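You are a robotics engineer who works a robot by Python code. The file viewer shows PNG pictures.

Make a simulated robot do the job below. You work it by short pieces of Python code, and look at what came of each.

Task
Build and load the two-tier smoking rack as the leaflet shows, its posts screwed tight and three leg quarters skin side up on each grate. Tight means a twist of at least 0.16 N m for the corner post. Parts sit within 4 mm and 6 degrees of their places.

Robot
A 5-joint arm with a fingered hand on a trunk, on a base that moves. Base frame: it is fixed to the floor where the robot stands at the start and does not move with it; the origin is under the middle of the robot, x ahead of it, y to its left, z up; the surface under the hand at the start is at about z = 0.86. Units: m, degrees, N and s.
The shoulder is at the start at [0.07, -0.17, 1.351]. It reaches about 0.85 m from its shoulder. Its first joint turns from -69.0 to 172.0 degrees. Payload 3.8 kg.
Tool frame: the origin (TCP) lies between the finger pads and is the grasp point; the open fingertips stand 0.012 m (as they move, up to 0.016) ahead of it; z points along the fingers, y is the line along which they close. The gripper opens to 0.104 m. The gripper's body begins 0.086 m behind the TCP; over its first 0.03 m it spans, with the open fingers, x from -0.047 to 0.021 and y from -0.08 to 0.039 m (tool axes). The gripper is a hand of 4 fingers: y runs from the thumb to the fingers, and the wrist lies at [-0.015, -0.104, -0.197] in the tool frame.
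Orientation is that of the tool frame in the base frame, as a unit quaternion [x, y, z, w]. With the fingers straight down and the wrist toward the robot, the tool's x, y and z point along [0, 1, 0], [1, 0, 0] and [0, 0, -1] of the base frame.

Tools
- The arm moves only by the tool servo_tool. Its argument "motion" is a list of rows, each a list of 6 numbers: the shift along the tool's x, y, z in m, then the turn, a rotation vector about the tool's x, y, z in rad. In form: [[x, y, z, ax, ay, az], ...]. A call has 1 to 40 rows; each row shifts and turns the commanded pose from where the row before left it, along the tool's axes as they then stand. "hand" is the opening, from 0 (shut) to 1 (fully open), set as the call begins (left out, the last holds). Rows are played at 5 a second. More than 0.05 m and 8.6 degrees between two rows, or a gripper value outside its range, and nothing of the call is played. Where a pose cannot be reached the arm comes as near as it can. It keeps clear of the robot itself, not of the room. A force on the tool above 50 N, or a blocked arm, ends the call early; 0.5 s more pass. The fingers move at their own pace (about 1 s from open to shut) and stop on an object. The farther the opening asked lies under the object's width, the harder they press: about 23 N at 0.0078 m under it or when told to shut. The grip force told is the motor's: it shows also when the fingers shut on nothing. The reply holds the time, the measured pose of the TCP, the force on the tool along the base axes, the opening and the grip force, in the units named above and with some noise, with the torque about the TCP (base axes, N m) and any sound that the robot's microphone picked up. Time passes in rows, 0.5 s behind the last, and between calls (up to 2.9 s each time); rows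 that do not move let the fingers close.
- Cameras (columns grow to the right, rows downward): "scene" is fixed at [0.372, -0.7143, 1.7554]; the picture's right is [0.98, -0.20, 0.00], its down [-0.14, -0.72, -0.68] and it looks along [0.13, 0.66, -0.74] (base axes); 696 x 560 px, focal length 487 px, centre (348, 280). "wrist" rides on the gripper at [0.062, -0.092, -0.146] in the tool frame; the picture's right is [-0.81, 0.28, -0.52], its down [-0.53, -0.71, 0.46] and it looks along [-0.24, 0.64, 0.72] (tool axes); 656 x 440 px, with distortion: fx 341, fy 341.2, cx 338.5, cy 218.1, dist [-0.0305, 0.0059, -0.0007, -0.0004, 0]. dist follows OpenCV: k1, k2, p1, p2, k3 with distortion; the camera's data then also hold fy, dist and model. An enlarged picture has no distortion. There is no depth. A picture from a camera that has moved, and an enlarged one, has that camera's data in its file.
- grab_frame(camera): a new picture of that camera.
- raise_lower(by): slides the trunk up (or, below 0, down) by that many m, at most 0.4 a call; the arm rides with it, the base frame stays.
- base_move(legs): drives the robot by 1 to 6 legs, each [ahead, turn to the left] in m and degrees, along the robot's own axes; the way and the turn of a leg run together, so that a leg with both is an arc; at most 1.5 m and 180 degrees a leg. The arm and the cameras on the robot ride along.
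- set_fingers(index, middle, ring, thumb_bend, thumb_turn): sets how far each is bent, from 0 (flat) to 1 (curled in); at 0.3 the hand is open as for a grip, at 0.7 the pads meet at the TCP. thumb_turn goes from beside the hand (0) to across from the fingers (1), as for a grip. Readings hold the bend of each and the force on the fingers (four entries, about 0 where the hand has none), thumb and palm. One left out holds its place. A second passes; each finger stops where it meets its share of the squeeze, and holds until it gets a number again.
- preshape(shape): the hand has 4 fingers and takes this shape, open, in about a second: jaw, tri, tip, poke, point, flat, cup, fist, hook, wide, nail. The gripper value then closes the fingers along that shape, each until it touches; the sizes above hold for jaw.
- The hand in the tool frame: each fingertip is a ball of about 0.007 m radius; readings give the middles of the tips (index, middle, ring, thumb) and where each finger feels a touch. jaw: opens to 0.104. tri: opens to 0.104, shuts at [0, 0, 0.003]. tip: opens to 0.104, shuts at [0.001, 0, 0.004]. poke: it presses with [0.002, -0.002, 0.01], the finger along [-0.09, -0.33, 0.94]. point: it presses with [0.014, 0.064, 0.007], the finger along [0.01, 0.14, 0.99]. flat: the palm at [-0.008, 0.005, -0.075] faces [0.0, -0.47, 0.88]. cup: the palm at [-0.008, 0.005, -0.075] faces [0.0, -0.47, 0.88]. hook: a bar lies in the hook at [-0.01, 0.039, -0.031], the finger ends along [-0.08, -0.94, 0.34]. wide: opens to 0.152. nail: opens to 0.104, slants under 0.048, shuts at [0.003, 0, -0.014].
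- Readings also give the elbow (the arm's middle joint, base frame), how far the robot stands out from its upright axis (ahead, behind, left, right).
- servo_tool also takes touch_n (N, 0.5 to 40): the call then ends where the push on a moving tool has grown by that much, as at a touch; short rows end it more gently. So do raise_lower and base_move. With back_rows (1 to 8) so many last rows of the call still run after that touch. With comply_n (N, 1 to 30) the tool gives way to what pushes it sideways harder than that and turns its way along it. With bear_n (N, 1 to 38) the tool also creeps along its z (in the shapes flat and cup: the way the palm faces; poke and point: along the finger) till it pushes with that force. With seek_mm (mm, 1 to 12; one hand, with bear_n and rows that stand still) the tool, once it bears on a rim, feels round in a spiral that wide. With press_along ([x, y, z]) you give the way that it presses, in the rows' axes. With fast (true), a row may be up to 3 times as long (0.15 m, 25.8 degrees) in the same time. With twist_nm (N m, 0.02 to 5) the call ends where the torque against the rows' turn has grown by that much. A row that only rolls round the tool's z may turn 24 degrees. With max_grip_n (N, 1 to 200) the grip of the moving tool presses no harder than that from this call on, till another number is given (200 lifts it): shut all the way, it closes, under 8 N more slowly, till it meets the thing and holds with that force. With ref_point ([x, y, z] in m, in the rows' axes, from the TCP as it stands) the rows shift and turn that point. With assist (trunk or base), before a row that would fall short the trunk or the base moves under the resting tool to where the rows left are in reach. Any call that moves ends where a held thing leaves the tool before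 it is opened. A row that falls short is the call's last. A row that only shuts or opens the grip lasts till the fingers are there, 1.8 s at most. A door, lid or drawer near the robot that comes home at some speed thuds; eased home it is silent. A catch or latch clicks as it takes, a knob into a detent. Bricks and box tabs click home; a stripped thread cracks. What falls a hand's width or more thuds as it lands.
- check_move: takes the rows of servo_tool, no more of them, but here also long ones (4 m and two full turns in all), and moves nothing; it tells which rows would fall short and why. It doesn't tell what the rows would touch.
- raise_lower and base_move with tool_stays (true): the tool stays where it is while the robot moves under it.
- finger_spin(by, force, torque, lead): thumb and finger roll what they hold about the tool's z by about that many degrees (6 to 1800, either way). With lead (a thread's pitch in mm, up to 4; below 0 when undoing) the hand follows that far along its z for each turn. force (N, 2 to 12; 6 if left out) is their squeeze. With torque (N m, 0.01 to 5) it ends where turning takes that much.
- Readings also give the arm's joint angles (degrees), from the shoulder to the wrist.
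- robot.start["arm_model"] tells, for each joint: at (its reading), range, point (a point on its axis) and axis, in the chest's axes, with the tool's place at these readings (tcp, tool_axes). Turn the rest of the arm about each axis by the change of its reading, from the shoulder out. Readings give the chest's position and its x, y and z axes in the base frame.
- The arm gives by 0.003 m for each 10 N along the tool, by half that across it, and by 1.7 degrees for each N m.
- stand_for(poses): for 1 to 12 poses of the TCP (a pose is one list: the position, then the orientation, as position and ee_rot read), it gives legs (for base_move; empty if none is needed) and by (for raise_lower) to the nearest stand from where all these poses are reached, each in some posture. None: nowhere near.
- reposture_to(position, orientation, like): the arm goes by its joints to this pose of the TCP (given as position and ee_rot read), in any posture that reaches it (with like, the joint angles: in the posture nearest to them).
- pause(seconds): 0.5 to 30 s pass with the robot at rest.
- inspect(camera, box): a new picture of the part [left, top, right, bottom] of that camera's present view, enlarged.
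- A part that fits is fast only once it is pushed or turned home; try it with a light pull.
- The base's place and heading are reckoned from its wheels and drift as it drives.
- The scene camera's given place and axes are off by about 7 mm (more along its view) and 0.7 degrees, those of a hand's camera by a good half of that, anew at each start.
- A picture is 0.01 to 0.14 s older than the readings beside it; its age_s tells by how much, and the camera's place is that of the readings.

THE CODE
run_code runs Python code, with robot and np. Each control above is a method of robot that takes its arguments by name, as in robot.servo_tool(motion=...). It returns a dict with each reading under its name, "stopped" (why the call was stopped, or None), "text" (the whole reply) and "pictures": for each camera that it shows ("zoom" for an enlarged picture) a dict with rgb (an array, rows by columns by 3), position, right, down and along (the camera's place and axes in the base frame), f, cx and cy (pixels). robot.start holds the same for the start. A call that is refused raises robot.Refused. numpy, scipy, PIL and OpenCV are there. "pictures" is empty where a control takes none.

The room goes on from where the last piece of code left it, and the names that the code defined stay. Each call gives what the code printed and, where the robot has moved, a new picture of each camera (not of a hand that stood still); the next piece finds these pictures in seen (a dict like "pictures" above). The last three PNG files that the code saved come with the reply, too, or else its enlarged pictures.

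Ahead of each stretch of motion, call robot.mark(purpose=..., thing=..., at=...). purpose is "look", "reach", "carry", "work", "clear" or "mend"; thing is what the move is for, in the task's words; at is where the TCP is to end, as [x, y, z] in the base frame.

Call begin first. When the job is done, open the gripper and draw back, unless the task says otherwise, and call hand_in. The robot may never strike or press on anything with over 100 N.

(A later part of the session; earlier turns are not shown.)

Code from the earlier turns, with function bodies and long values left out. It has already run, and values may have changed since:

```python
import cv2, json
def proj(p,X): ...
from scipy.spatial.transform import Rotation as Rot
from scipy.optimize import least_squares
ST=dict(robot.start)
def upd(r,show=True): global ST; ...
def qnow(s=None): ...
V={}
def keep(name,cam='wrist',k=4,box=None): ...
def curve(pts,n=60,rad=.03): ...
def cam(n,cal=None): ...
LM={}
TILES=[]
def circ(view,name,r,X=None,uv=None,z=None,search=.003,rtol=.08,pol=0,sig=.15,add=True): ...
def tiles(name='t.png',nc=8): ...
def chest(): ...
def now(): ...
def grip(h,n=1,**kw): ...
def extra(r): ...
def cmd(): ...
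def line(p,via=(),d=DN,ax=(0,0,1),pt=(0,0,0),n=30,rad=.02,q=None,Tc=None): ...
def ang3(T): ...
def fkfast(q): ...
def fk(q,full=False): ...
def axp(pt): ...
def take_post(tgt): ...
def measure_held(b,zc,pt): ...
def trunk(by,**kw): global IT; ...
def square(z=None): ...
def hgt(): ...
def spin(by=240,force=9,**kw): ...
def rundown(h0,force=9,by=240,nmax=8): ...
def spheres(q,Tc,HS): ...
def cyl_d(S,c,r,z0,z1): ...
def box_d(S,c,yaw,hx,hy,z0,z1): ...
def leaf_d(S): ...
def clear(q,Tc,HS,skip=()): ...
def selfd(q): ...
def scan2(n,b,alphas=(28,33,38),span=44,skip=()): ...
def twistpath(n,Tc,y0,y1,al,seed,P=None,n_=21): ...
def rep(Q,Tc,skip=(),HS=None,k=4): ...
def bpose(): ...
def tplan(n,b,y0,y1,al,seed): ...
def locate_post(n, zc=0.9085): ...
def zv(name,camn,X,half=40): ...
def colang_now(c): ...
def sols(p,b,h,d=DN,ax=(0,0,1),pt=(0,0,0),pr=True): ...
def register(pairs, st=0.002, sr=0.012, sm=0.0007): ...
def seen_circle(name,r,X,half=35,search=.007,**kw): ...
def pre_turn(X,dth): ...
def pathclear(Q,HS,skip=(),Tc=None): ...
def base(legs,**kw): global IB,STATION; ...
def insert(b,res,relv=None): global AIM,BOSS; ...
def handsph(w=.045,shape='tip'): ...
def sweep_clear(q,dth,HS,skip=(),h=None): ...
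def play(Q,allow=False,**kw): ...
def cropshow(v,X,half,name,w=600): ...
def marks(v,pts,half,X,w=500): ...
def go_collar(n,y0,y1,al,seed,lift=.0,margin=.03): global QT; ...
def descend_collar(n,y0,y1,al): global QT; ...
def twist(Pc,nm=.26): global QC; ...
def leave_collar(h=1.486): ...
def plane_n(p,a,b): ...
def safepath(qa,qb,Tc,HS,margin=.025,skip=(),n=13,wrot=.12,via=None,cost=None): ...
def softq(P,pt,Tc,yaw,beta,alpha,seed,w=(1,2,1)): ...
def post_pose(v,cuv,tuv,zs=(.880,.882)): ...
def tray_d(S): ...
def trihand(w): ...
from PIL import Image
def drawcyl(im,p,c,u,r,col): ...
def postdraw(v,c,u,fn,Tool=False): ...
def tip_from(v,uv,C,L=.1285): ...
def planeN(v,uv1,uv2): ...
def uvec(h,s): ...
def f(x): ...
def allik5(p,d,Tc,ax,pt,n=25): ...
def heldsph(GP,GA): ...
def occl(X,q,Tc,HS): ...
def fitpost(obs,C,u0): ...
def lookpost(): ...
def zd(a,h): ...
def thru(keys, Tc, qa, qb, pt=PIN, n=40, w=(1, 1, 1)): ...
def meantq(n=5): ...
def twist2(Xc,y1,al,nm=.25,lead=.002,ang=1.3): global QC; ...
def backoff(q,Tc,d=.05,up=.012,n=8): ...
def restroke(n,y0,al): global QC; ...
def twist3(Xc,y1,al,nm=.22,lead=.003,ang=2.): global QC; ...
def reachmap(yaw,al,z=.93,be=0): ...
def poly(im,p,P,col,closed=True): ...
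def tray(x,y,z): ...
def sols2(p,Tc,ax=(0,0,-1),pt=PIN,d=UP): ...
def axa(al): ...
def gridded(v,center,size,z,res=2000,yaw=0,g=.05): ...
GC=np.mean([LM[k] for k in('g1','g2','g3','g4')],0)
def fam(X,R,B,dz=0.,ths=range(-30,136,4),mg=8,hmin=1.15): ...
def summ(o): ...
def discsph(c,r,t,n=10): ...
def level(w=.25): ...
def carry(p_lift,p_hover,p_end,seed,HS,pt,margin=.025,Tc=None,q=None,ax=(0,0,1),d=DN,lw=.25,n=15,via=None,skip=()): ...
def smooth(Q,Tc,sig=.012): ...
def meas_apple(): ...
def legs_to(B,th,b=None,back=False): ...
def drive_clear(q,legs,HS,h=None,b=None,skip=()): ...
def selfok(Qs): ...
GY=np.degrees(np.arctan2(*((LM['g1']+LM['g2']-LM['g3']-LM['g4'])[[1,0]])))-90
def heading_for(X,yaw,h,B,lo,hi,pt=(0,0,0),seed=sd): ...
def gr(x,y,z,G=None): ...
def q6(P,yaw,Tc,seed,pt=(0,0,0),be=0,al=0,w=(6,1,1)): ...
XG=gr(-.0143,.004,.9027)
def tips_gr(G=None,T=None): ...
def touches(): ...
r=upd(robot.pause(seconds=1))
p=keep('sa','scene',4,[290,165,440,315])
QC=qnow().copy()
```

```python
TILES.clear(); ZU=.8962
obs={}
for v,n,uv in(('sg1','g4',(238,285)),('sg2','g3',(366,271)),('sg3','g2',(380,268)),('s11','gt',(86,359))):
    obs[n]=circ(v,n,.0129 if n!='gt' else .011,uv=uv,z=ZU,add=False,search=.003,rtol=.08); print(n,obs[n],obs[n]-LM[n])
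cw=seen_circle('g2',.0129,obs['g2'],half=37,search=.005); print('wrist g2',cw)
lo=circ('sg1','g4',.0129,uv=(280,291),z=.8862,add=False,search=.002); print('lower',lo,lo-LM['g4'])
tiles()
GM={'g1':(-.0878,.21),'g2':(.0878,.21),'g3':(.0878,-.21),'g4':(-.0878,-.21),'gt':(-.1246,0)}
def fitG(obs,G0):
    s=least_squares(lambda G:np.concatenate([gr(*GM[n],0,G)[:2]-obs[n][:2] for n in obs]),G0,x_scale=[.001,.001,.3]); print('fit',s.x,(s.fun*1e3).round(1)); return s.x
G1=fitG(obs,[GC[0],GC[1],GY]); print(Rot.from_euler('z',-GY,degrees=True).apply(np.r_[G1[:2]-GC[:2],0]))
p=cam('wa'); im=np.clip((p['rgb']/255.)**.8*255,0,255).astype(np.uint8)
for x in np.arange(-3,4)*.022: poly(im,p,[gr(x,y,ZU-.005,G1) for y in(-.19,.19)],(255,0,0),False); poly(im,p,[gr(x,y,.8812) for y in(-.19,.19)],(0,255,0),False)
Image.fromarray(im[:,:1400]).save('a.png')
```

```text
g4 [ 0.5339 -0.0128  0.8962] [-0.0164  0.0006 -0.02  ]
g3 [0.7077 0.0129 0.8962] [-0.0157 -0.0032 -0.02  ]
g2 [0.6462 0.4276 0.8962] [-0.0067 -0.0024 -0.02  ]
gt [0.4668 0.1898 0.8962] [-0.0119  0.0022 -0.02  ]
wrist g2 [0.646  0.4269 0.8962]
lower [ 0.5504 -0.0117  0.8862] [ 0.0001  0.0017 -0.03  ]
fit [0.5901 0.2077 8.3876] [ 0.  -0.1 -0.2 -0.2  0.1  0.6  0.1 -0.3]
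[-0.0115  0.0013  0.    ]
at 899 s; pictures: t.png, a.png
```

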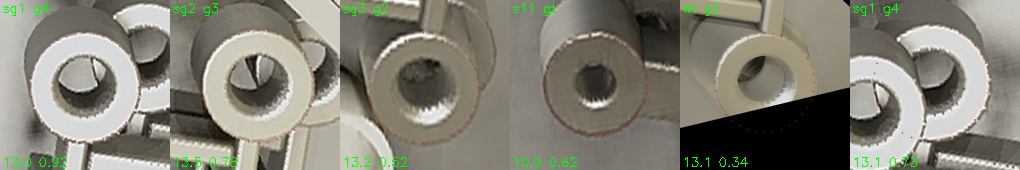

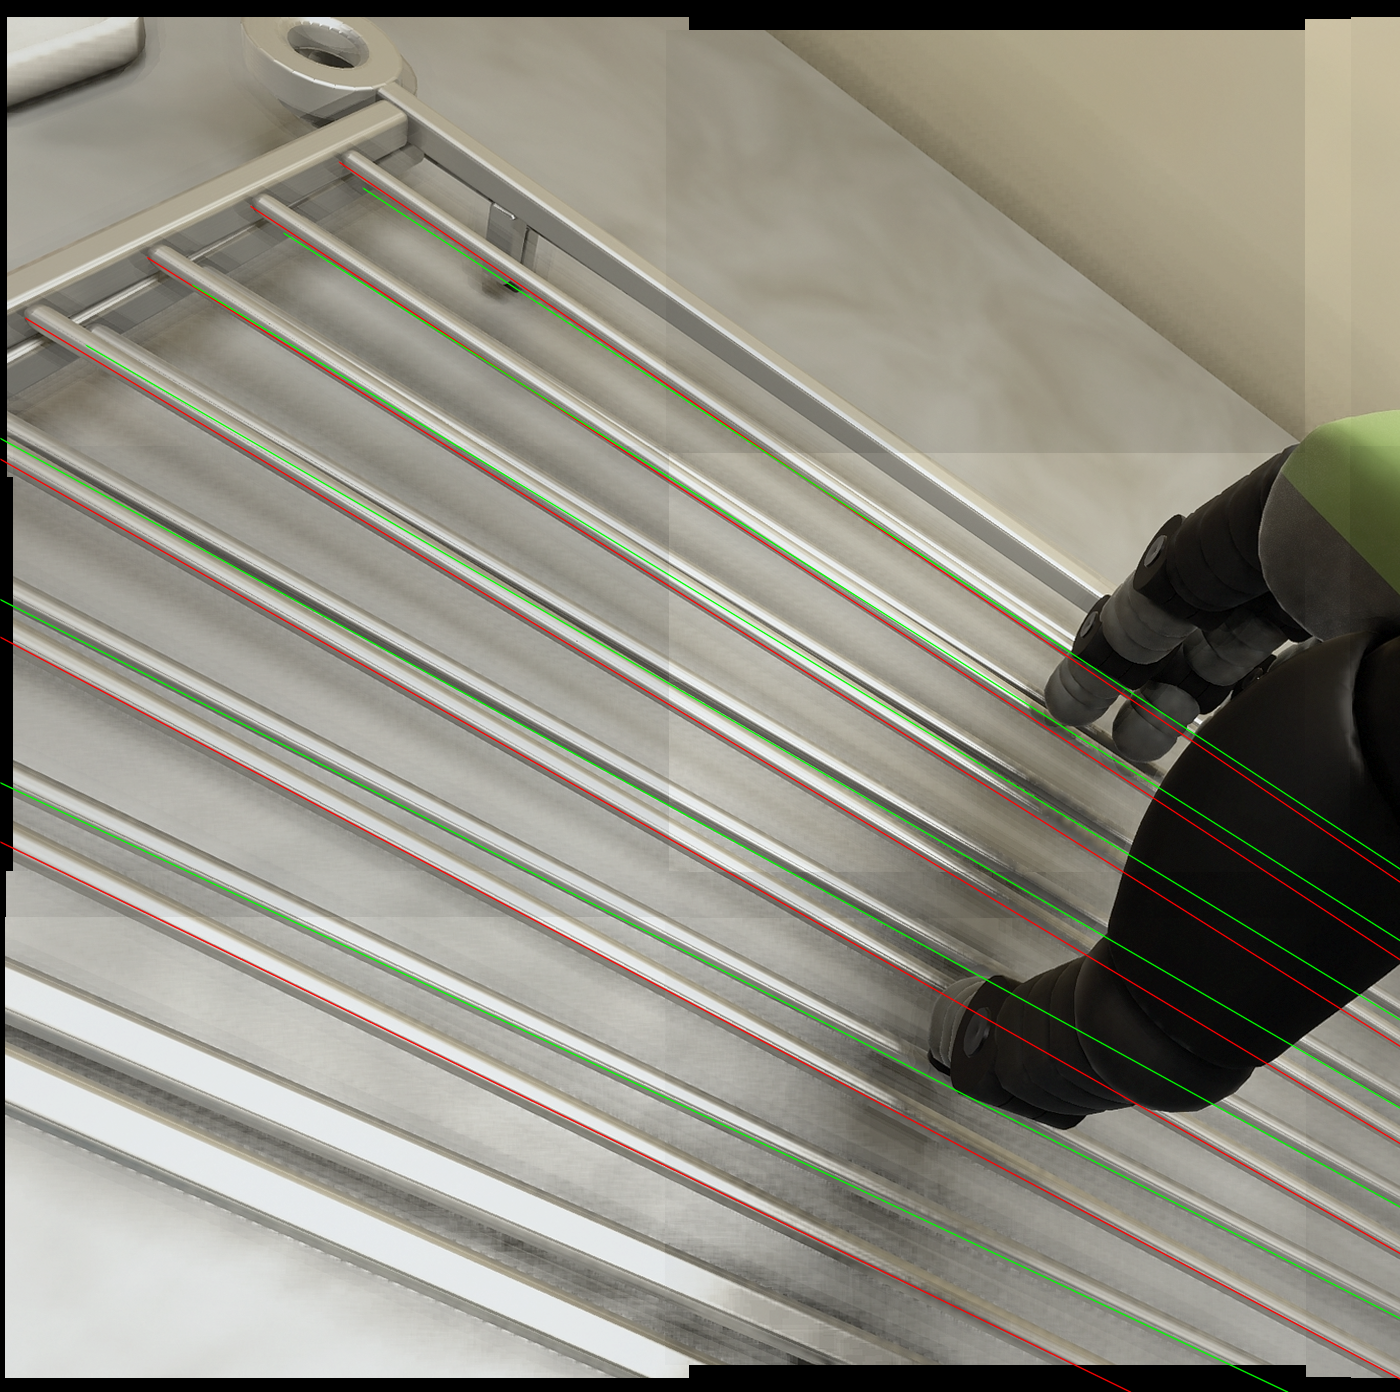

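```python
ZB=.8925
XG=gr(0,.002,now()[2,3],G1); qG=q6(XG,G1[2],chest(),QC); print(qG,ang3(chest()@fk(qG)),ang3(now()))
robot.mark(purpose='mend',thing='grate',at=[XG[0],XG[1],ZB])
play(np.linspace(QC,qG,5),step=.01,free=False,hand=.33,hold=5); print(ST['shape'],ST['fingertips']); print(tips_gr(G1))
def lookG(G,z,xs=(-.044,-.022,.022,.044)):
    zv('s11','scene',np.r_[G[:2],z+.01]); p=cam('s11'); im=cv2.resize(np.clip((p['rgb']/255.)**.7*255,0,255).astype(np.uint8),None,fx=2,fy=2,interpolation=cv2.INTER_CUBIC)
    for x in xs:
        uv=proj(p,np.array([gr(x,y,z,G) for y in(-.08,-.04)]))*2+.5; cv2.line(im,*[tuple(int(v) for v in u) for u in uv],(255,0,0),1,cv2.LINE_AA)
    for t in ST['fingertips']: cv2.drawMarker(im,tuple(int(v) for v in proj(p,(now()@np.r_[t,1])[:3])[0]*2+.5),(0,255,0),0,8)
    Image.fromarray(im[150:950,100:1300]).save('b.png')
lookG(G1,ZB)
```

```text
[ 40.7835   1.839   59.113  -62.9734   3.8932] (np.float64(8.405697411768422), np.float64(-0.05593477523151362), np.float64(0.9560371806161378)) (np.float64(9.595998633080974), np.float64(0.020898413199276714), np.float64(0.36246814209876055))
t 900.0 stop None p [0.5965, 0.2041, 0.9125] yaw 8.3 zax [ 0.002  0.017 -1.   ] F [0.1, 0.0, 0.2] Tq [0.01, 0.0, 0.0] w 0.0496 g 0.0 q [40.7, 1.8, 0.0, 59.2, 0.0, -62.7, 3.7] chest [-0.1278, 0.2236, 1.3287]
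   rows 7 now [0.5902 0.2101 0.9138] err [-0.4 -0.5  0.2  4.8  1.3  3.4] ['mean force: [-0.16, 0.0, -0.19]']
wide [[0.0053, 0.0316, 0.0044], [-0.0107, 0.0318, 0.0036], [-0.0281, 0.0331, 0.0005], [0.0004, -0.0328, 0.0031]]
[[ 0.0321  0.0079  0.9096]
 [ 0.0323 -0.0081  0.9101]
 [ 0.0337 -0.0256  0.913 ]
 [-0.0323  0.0027  0.9105]]
at 900 s; pictures: scene, wrist, b.png
```

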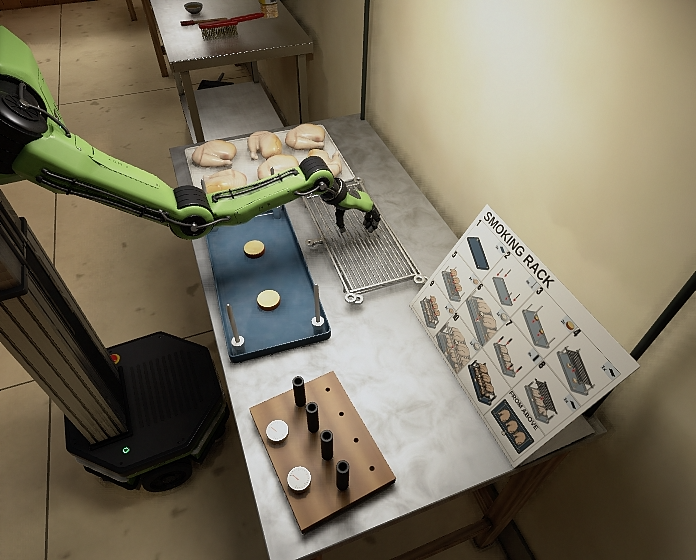

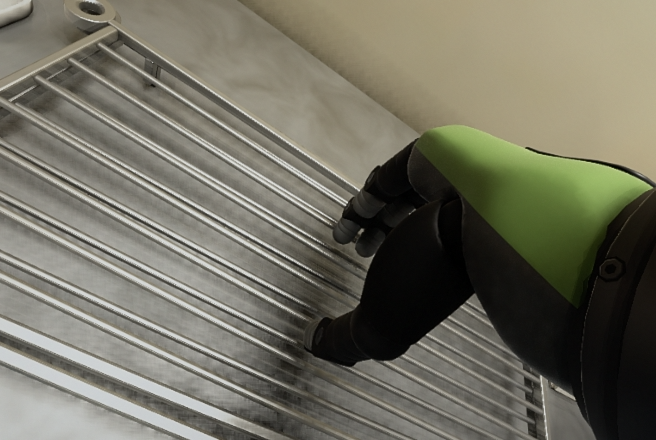

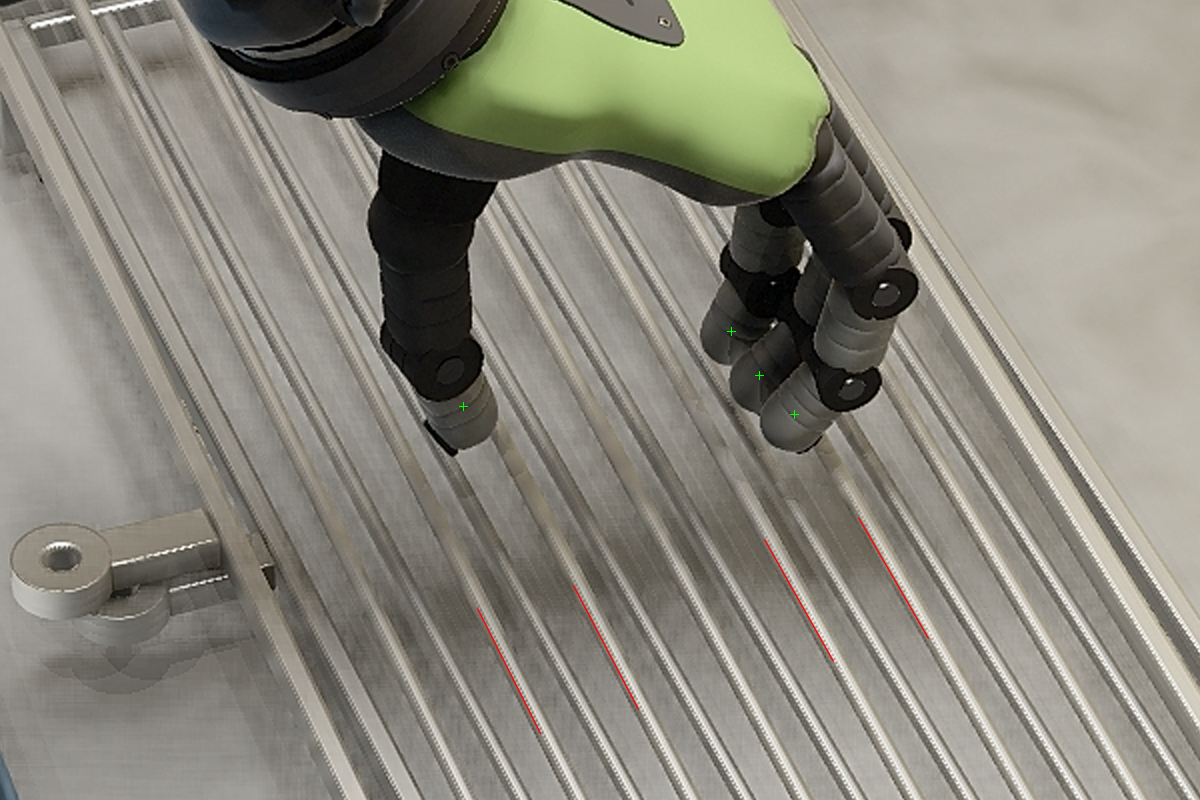

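```python
trunk(-.024,touch_n=7); QC=qnow().copy(); r=upd(robot.pause(seconds=.5)); print(tips_gr(G1),ST['finger forces'],ST['fingertips'],extra(r)); lookG(G1,ZB)
```

```text
t 902.0 stop the force on the tool changed by as much as was asked; the commanded pose is now the measured one p [0.598, 0.2039, 0.8996] yaw 8.2 zax [ 0.016  0.018 -1.   ] F [0.2, 0.0, 2.0] Tq [0.01, -0.09, 0.02] w 0.0498 g 0.1 q [40.5, 1.8, 0.0, 60.6, 0.0, -63.1, 3.8] chest [-0.1292, 0.2229, 1.3075]
   trunk ['touch: [-, [-0.0109, 0.041, 0.004], -, -]', 'stopped: the force on the tool changed by as much as was asked; the commanded pose is now the measured one']
t 902.5 stop None p [0.5977, 0.2038, 0.8993] yaw 8.2 zax [ 0.014  0.017 -1.   ] F [-1.1, 1.3, 1.7] Tq [-0.02, -0.07, 0.04] w 0.0498 g 0.0 q [40.5, 1.8, 0.0, 60.6, 0.0, -63.1, 3.7] chest [-0.1291, 0.223, 1.3075]
[[ 0.0334  0.0081  0.8956]
 [ 0.033  -0.0079  0.8964]
 [ 0.0349 -0.0254  0.8989]
 [-0.0304  0.0024  0.8961]] [0.1, 2.4, 0.1, 0.0, 0.4, 0.0] [[0.0053, 0.0316, 0.0044], [-0.0107, 0.0312, 0.0033], [-0.0281, 0.0331, 0.0005], [-0.0001, -0.0322, 0.0026]] ['mean force: [-1.74, 0.72, 2.31]', 'touch: [-, [-0.0115, 0.0408, 0.0036], -, [-0.0006, -0.0342, 0.0111]]']
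at 903 s; pictures: scene, wrist, b.png
```

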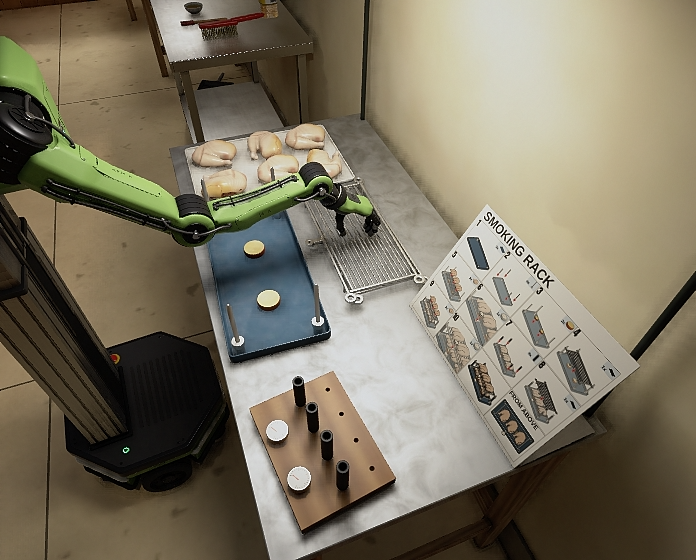

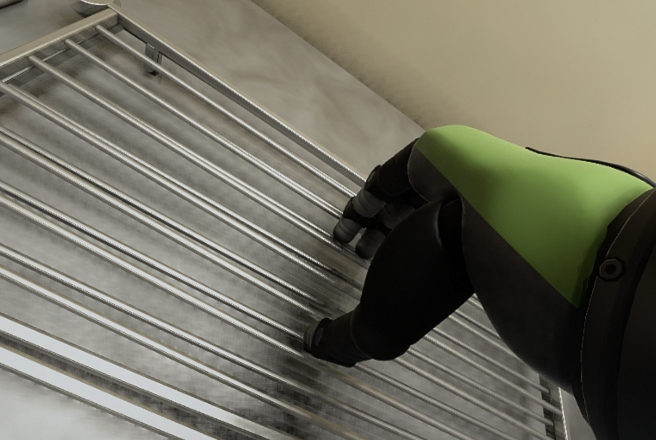

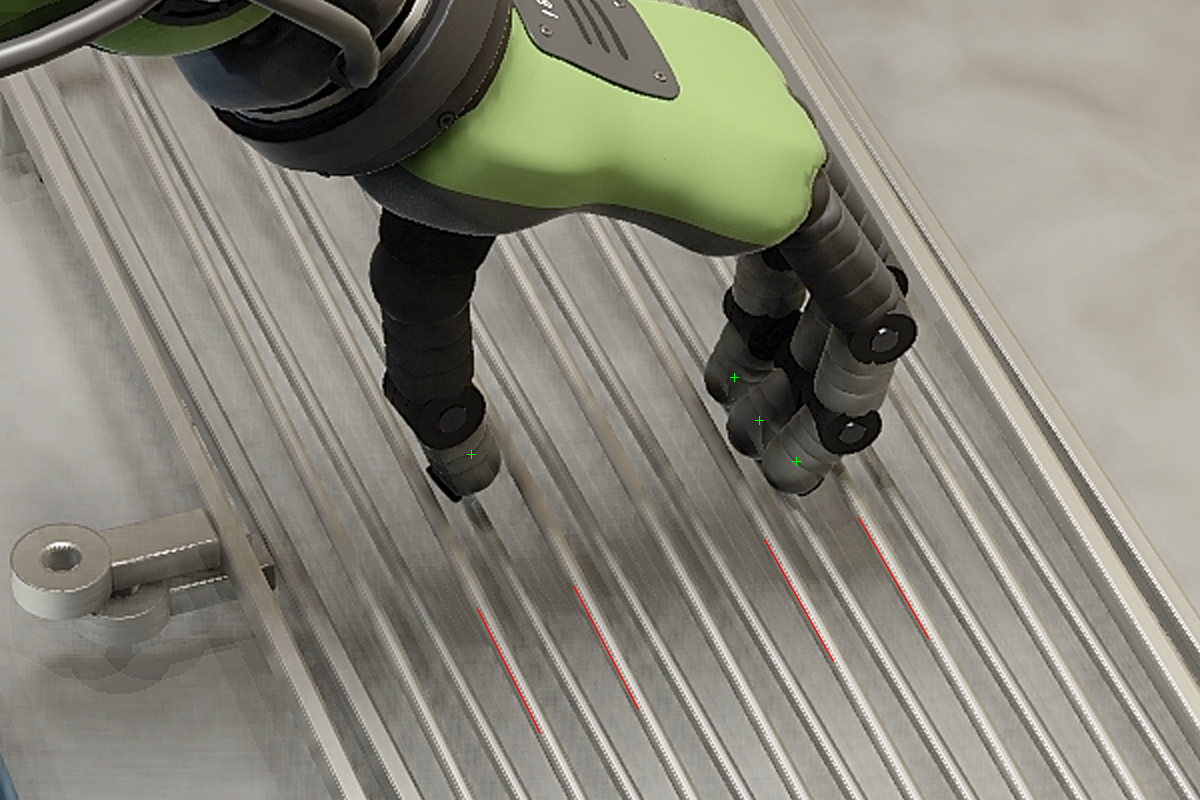

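```python
grip(.31,3,bear_n=6); print(extra(ST),tips_gr(G1))
grip(0,5,bear_n=6,max_grip_n=200); QC=qnow().copy(); print(tips_gr(G1)); lookG(G1,ZB)
def cont():
    t=[l for l in ST['text'].split('\n') if l.startswith('touch')]
    if not t: return None
    c=eval(t[0][6:].replace('-,','None,').replace(' -]',' None]').replace('[-,','[None,'))
    return [None if a is None else ((np.array(a)-b_)*1e3).round(1).tolist() for a,b_ in zip(c,ST['fingertips'])]
print(cont())
```

```text
t 904.2 stop None p [0.598, 0.2049, 0.8978] yaw 8.3 zax [ 0.016  0.018 -1.   ] F [-3.6, -1.5, 5.4] Tq [-0.01, -0.1, -0.03] w 0.0457 g 0.5 q [40.7, 1.8, 0.0, 60.0, 0.0, -62.6, 3.8] chest [-0.1302, 0.2225, 1.308]
    [3.9, 2.1, 0.0, 0.0, 3.8, 0.0] [[0.0062, 0.0282, 0.0032], [-0.0102, 0.0288, 0.0042], [-0.0284, 0.0287, -0.0002], [-0.0001, -0.0322, 0.0026]] ['mean force: [-3.31, -1.09, 5.42]', 'touch: [[0.0089, 0.0274, 0.0094], [-0.0114, 0.0377, 0.0022], -, [-0.0025, -0.0341, 0.0102]]']
['mean force: [-3.31, -1.09, 5.42]', 'touch: [[0.0089, 0.0274, 0.0094], [-0.0114, 0.0377, 0.0022], -, [-0.0025, -0.0341, 0.0102]]'] [[ 0.0312  0.0089  0.8961]
 [ 0.0319 -0.0074  0.8948]
 [ 0.0317 -0.0257  0.8989]
 [-0.0292  0.0025  0.8954]]
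t 905.6 stop None p [0.5962, 0.205, 0.8972] yaw 8.3 zax [ 0.007  0.018 -1.   ] F [-5.6, -1.1, 6.0] Tq [-0.03, 0.2, 0.07] w 0.0378 g 23.0 q [40.8, 1.8, 0.0, 59.9, 0.0, -63.2, 3.7] chest [-0.1304, 0.2226, 1.308]
    [9.7, 5.6, 2.9, 0.0, 26.2, 0.0] [[0.0044, 0.0241, 0.0033], [-0.0106, 0.0253, 0.0031], [-0.0269, 0.0251, 0.0002], [0.0, -0.0309, 0.0038]] ['mean force: [-4.64, -0.99, 5.79]', 'touch: [[0.0048, 0.0222, 0.0024], [-0.0117, 0.0221, 0.0032], [-0.0272, 0.0208, 0.0019], [-0.0029, -0.0296, 0.0055]]']
[[ 0.0253  0.0069  0.895 ]
 [ 0.0266 -0.0081  0.895 ]
 [ 0.0264 -0.0244  0.8976]
 [-0.0297  0.0023  0.8939]]
[[0.4, -1.9, -0.9], [-1.1, -3.2, 0.1], [-0.3, -4.3, 1.7], [-2.9, 1.3, 1.7]]
at 906 s; pictures: scene, wrist, b.png
```

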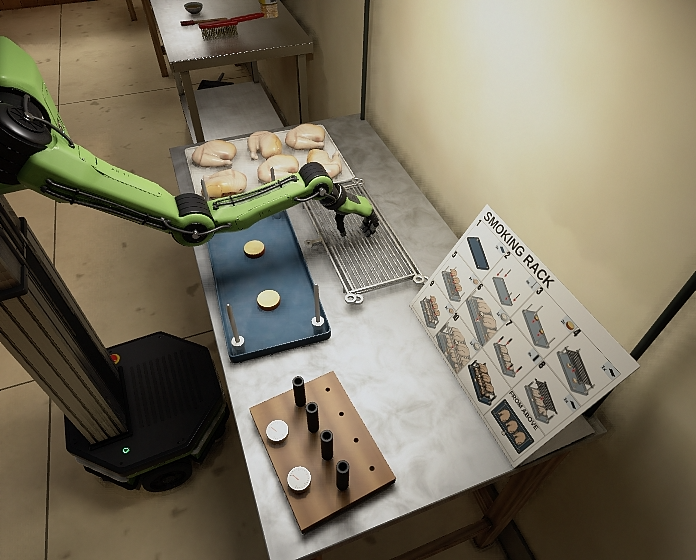

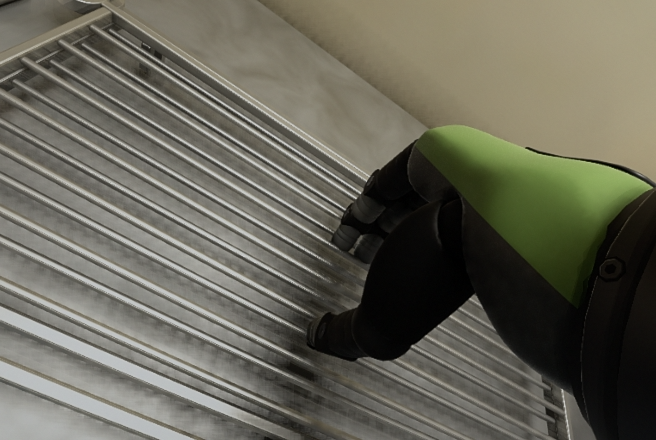

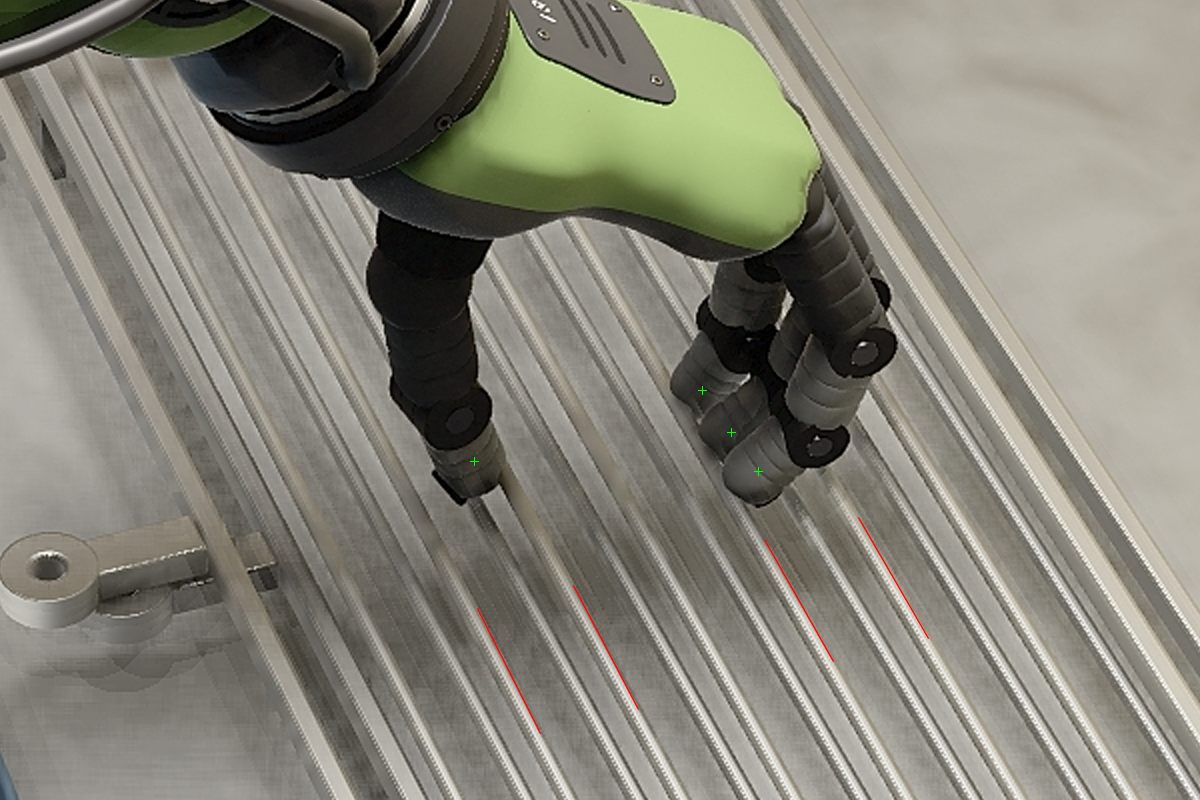

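```python
trunk(.018); r=upd(robot.pause(seconds=1)); print(r['fingertips'],r['finger forces'],extra(r),cont()); lookG(G1,ZB)
p=keep('sa','scene',6,[295,170,440,315]); Image.fromarray(p['rgb']).save('a.png')
```

```text
t 906.8 stop the held thing left the tool; the commanded pose is now the measured one p [0.5983, 0.2054, 0.9134] yaw 8.3 zax [ 0.009  0.019 -1.   ] F [0.7, 0.0, 0.0] Tq [0.0, 0.0, 0.01] w 0.0094 g 0.1 q [40.7, 1.8, 0.0, 59.0, 0.0, -61.8, 3.8] chest [-0.1297, 0.2246, 1.3274]
   trunk ['stopped: the held thing left the tool; the commanded pose is now the measured one']
t 908.0 stop None p [0.5985, 0.2053, 0.9131] yaw 8.3 zax [ 0.009  0.019 -1.   ] F [-0.8, -0.1, -0.7] Tq [0.0, 0.03, -0.02] w 0.0 g 23.2 q [40.7, 1.8, 0.0, 59.0, 0.0, -61.8, 3.8] chest [-0.1293, 0.2245, 1.3274]
[[0.01, 0.0013, 0.0023], [-0.011, 0.0027, 0.0026], [-0.0269, 0.0038, -0.0002], [0.0008, 0.0065, 0.0002]] [0.0, 0.0, 0.1, 0.1, 0.1, 0.0] ['mean force: [0.17, -0.18, -0.18]'] None
at 908 s; pictures: scene, wrist, b.png, a.png
```

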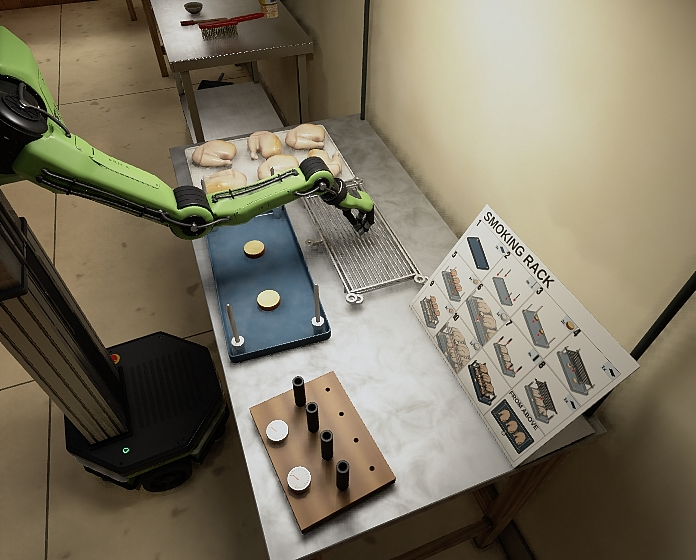

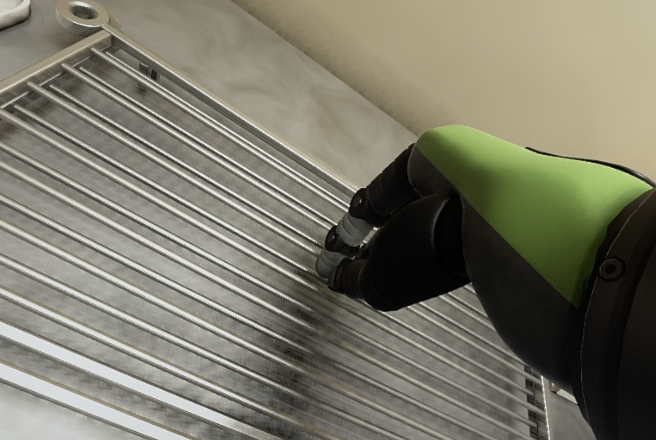

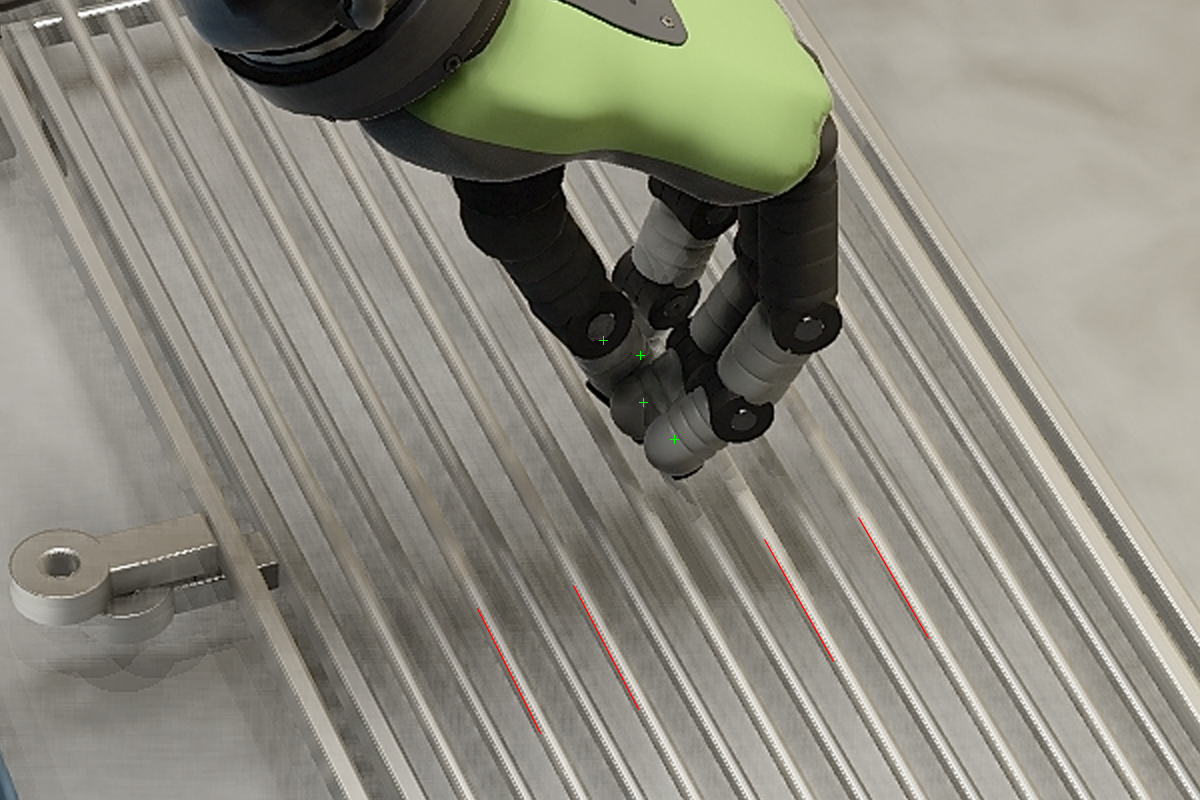

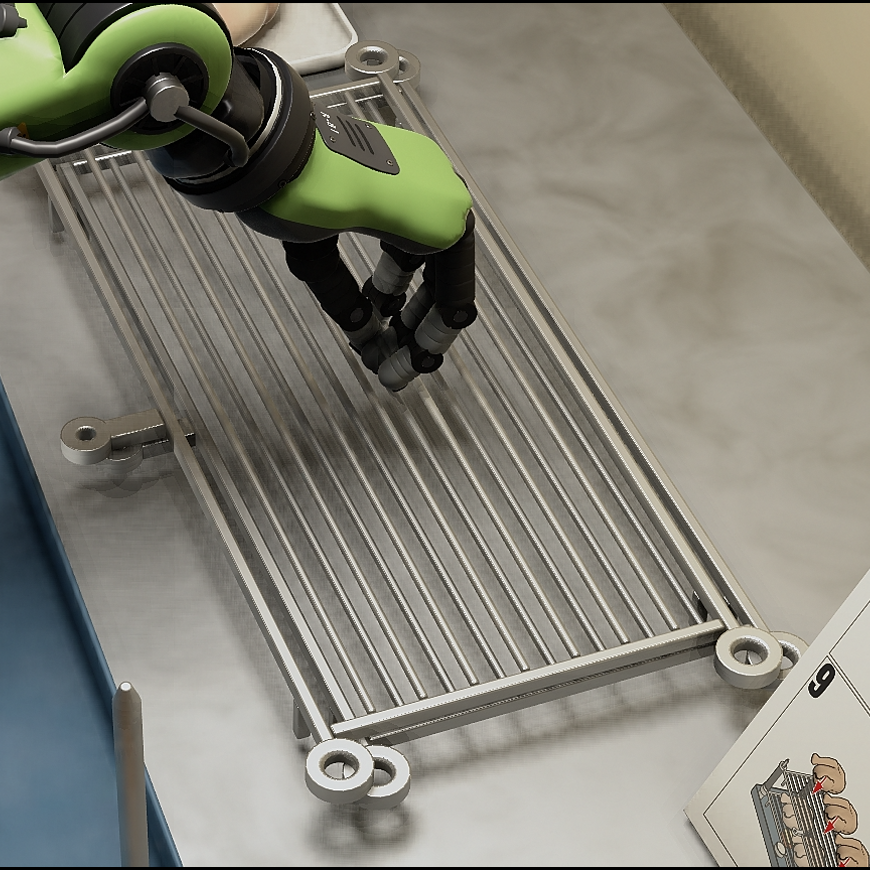

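```python
QC=qnow().copy(); ZU=.8975; ZL=.8875
def measG(G0,z,names,search=.004,draw=True):
    obs={}
    for n in names:
        X=gr(*GM[n],z,G0); zv('sg','scene',X); obs[n]=circ('sg',n,.0130 if n!='gt' else .0109,X=X,add=False,search=search,rtol=.03)
    return fitG(obs,G0)
TILES.clear(); G1=measG(G1+[-.001,0,1.],ZU,['g2','g3','g4','gt'],.005); G2=measG(np.r_[GC[:2],GY],ZL,['g2','g3','g4','gt'],.0025); tiles()
def inG(X,G): return Rot.from_euler('z',-G[2],degrees=True).apply(np.r_[np.array(X[:2])-G[:2],X[2]])
for y in(.165,0,-.165): print(y,inG(gr(0,y,0,G2),G1))
zv('sg1','scene',gr(-.09,-.16,.88,G1)); zv('sg2','scene',gr(-.1,0,.88,G1))
Image.fromarray(np.hstack([cv2.resize(np.clip((V[v]['rgb'][130:430,200:500]/255.)**.7*255,0,255).astype(np.uint8),None,fx=2.4,fy=2.4,interpolation=cv2.INTER_CUBIC) for v in('sg1','sg2')])).save('a.png')
```

```text
fit [0.5889 0.2061 9.0905] [ 0.2  0.8  0.2 -0.3 -0.2 -0.3 -0.2 -0.2]
fit [0.6025 0.2091 9.5812] [-0.   0.2 -0.  -0.  -0.1 -0.1  0.2 -0.1]
0.165 [0.0125 0.1659 0.    ]
0 [0.0139 0.0009 0.    ]
-0.165 [ 0.0153 -0.1641  0.    ]
at 908 s; pictures: t.png, a.png
```

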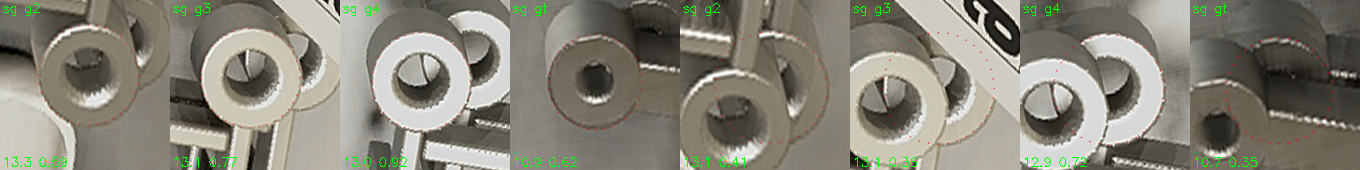

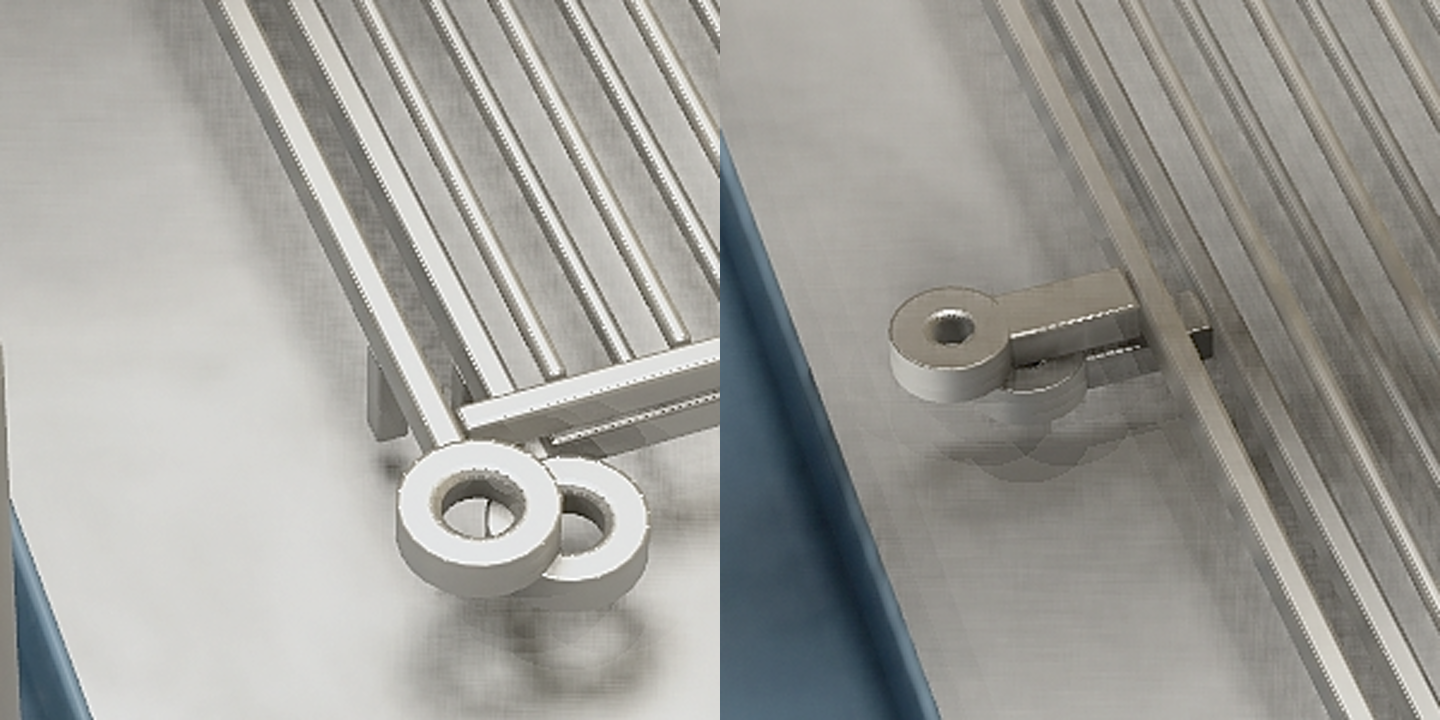

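```python
ZB=.8948; PM=np.array([-.0107,.057,.0035]); Tc=chest()
def qgr(x,y,z,G,seed,dy=-4.,be=4.,al=4.5,Tc=None): return q6(gr(x,y,z,G),G[2]+dy,chest() if Tc is None else Tc,seed,pt=PM,be=be,al=al,w=(4,4,1))
qH=qgr(.0115,.002,ZB+.024,G1,QC); qE=qgr(.0045,.002,ZB-.008,G1,qH)
for q in(qH,qE): T=Tc@fk(q); print(q.round(1),np.round(ang3(T),1),T[:3,3],clear(q,Tc,handsph(.1,'jaw'),('grates','table')))
robot.mark(purpose='mend',thing='grate',at=(Tc@fk(qE))[:3,3].tolist())
qm=line(cmd()[:3,3]+[-.012,.003,.008],n=4)[-1]
play(smooth(np.array([QC,qm,qH]),Tc,.006),step=.012,ang=2.5,free=False,hand=.66,hold=2); print(ST['fingertips']); print(tips_gr(G1)); lookG(G1,ZB-.0023,xs=(-.088,0,.022))
```

```text
[ 28.9   0.9  79.7 -67.3   9. ] [5.1 4.  5.1] [0.5421 0.2151 0.9193] (0.0467, 'tray')
[ 26.6   0.9  76.9 -62.2   9.1] [5.1 4.  5.2] [0.5352 0.2139 0.8873] (0.0225, 'tray')
t 909.8 stop None p [0.5493, 0.2108, 0.919] yaw 4.8 zax [ 0.058  0.096 -0.994] F [0.1, 0.4, 0.8] Tq [-0.03, -0.02, -0.02] w 0.0972 g 0.1 q [28.8, 0.9, 0.0, 79.7, 0.0, -67.4, 9.1] chest [-0.1293, 0.2245, 1.3274]
   rows 8 now [0.5412 0.2154 0.9186] err [-0.4  0.9 -0.6 -2.7 -1.3 -1.3] ['mean force: [0.1, 0.09, 0.05]']
[[0.006, 0.0569, 0.0031], [-0.0113, 0.0567, 0.0037], [-0.027, 0.0578, 0.0002], [0.0003, -0.0584, 0.0021]]
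[[ 0.0116  0.019   0.9199]
 [ 0.0103  0.0019  0.9177]
 [ 0.0102 -0.0141  0.9198]
 [-0.1036  0.0213  0.9127]]
at 910 s; pictures: scene, wrist, b.png
```

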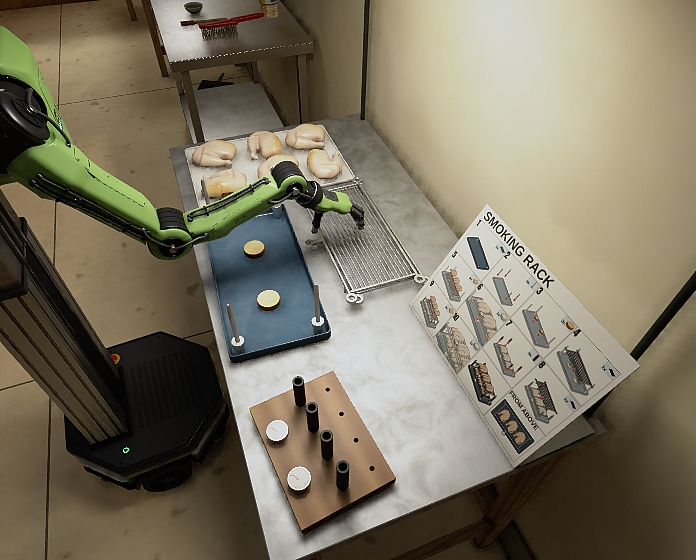

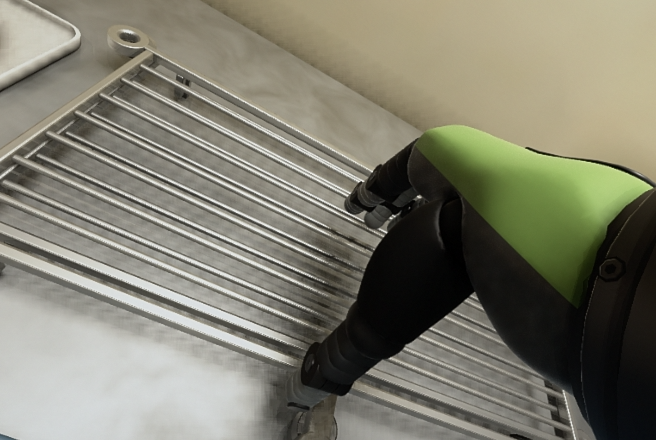

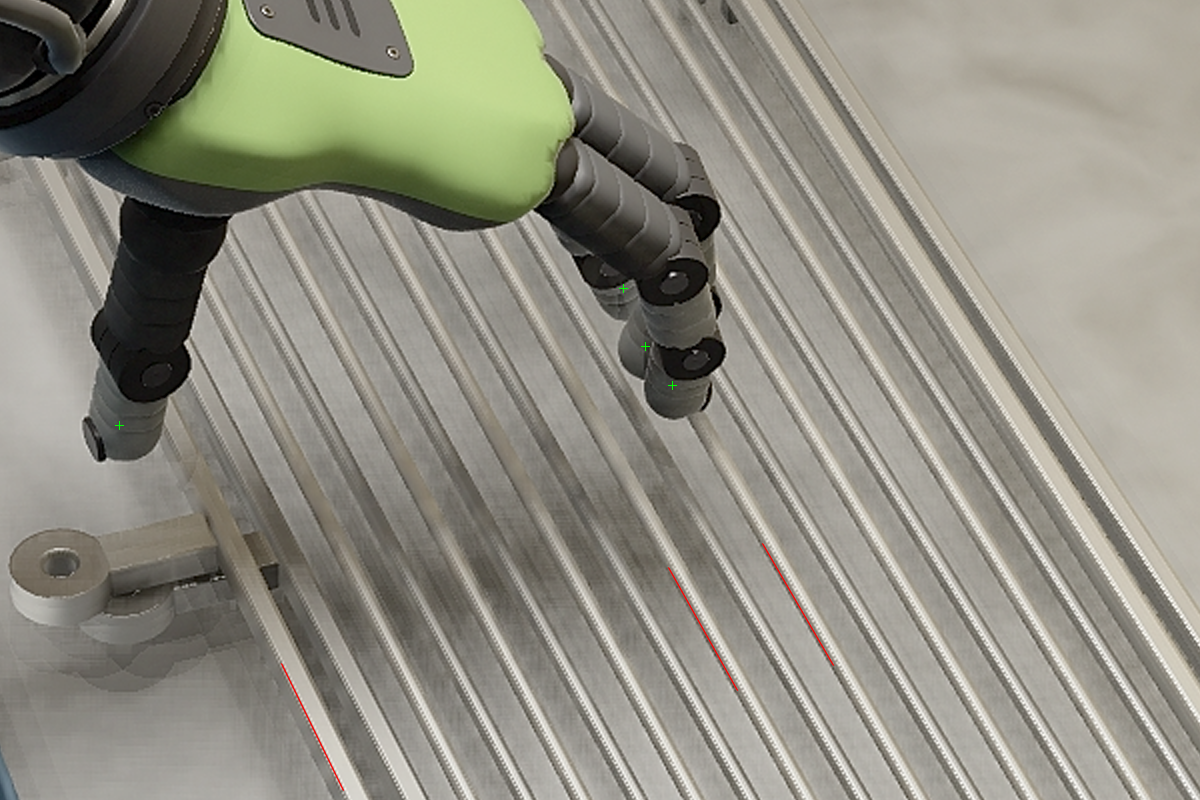

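```python
pts=curve([np.array([.0115,.002,ZB+.024]),np.array([.0115,.002,ZB+.002]),np.array([.0045,.002,ZB-.0085])],25,.002)
Q=[QC]
for p_ in pts[1:]: Q.append(qgr(*p_,G1,Q[-1]))
r=play(np.array(Q),step=.004,ease=False,free=False,touch_n=12,hold=2); print(ST['finger forces'],cont()); print(tips_gr(G1)); lookG(G1,ZB-.0023,xs=(-.088,0,.022))
```

```text
t 912.5 stop None p [0.5457, 0.2087, 0.8936] yaw 5.0 zax [ 0.083  0.097 -0.992] F [4.6, 0.8, 7.3] Tq [-0.1, -0.52, 0.1] w 0.1002 g 0.0 q [26.4, 0.9, 0.0, 77.9, 0.0, -61.7, 8.8] chest [-0.13, 0.2246, 1.3274]
   rows 11 now [0.5378 0.2144 0.8935] err [-0.8 -3.3  6.4 23.2  0.1  5.9] ['mean force: [3.0, 0.52, 8.16]', 'touch: [[0.0063, 0.0519, 0.0033], [-0.0152, 0.0623, 0.0101], [-0.0277, 0.0532, 0.0009], -]']
[1.2, 7.0, 2.0, 0.0, 0.0, 0.0] [[0.3, -6.6, 0.6], [-4.2, 2.9, 6.8], [-0.3, -4.9, 1.1], None]
[[ 0.0096  0.0187  0.8968]
 [ 0.0096  0.0018  0.8948]
 [ 0.007  -0.0147  0.8967]
 [-0.1069  0.0206  0.886 ]]
at 913 s; pictures: scene, wrist, b.png
```

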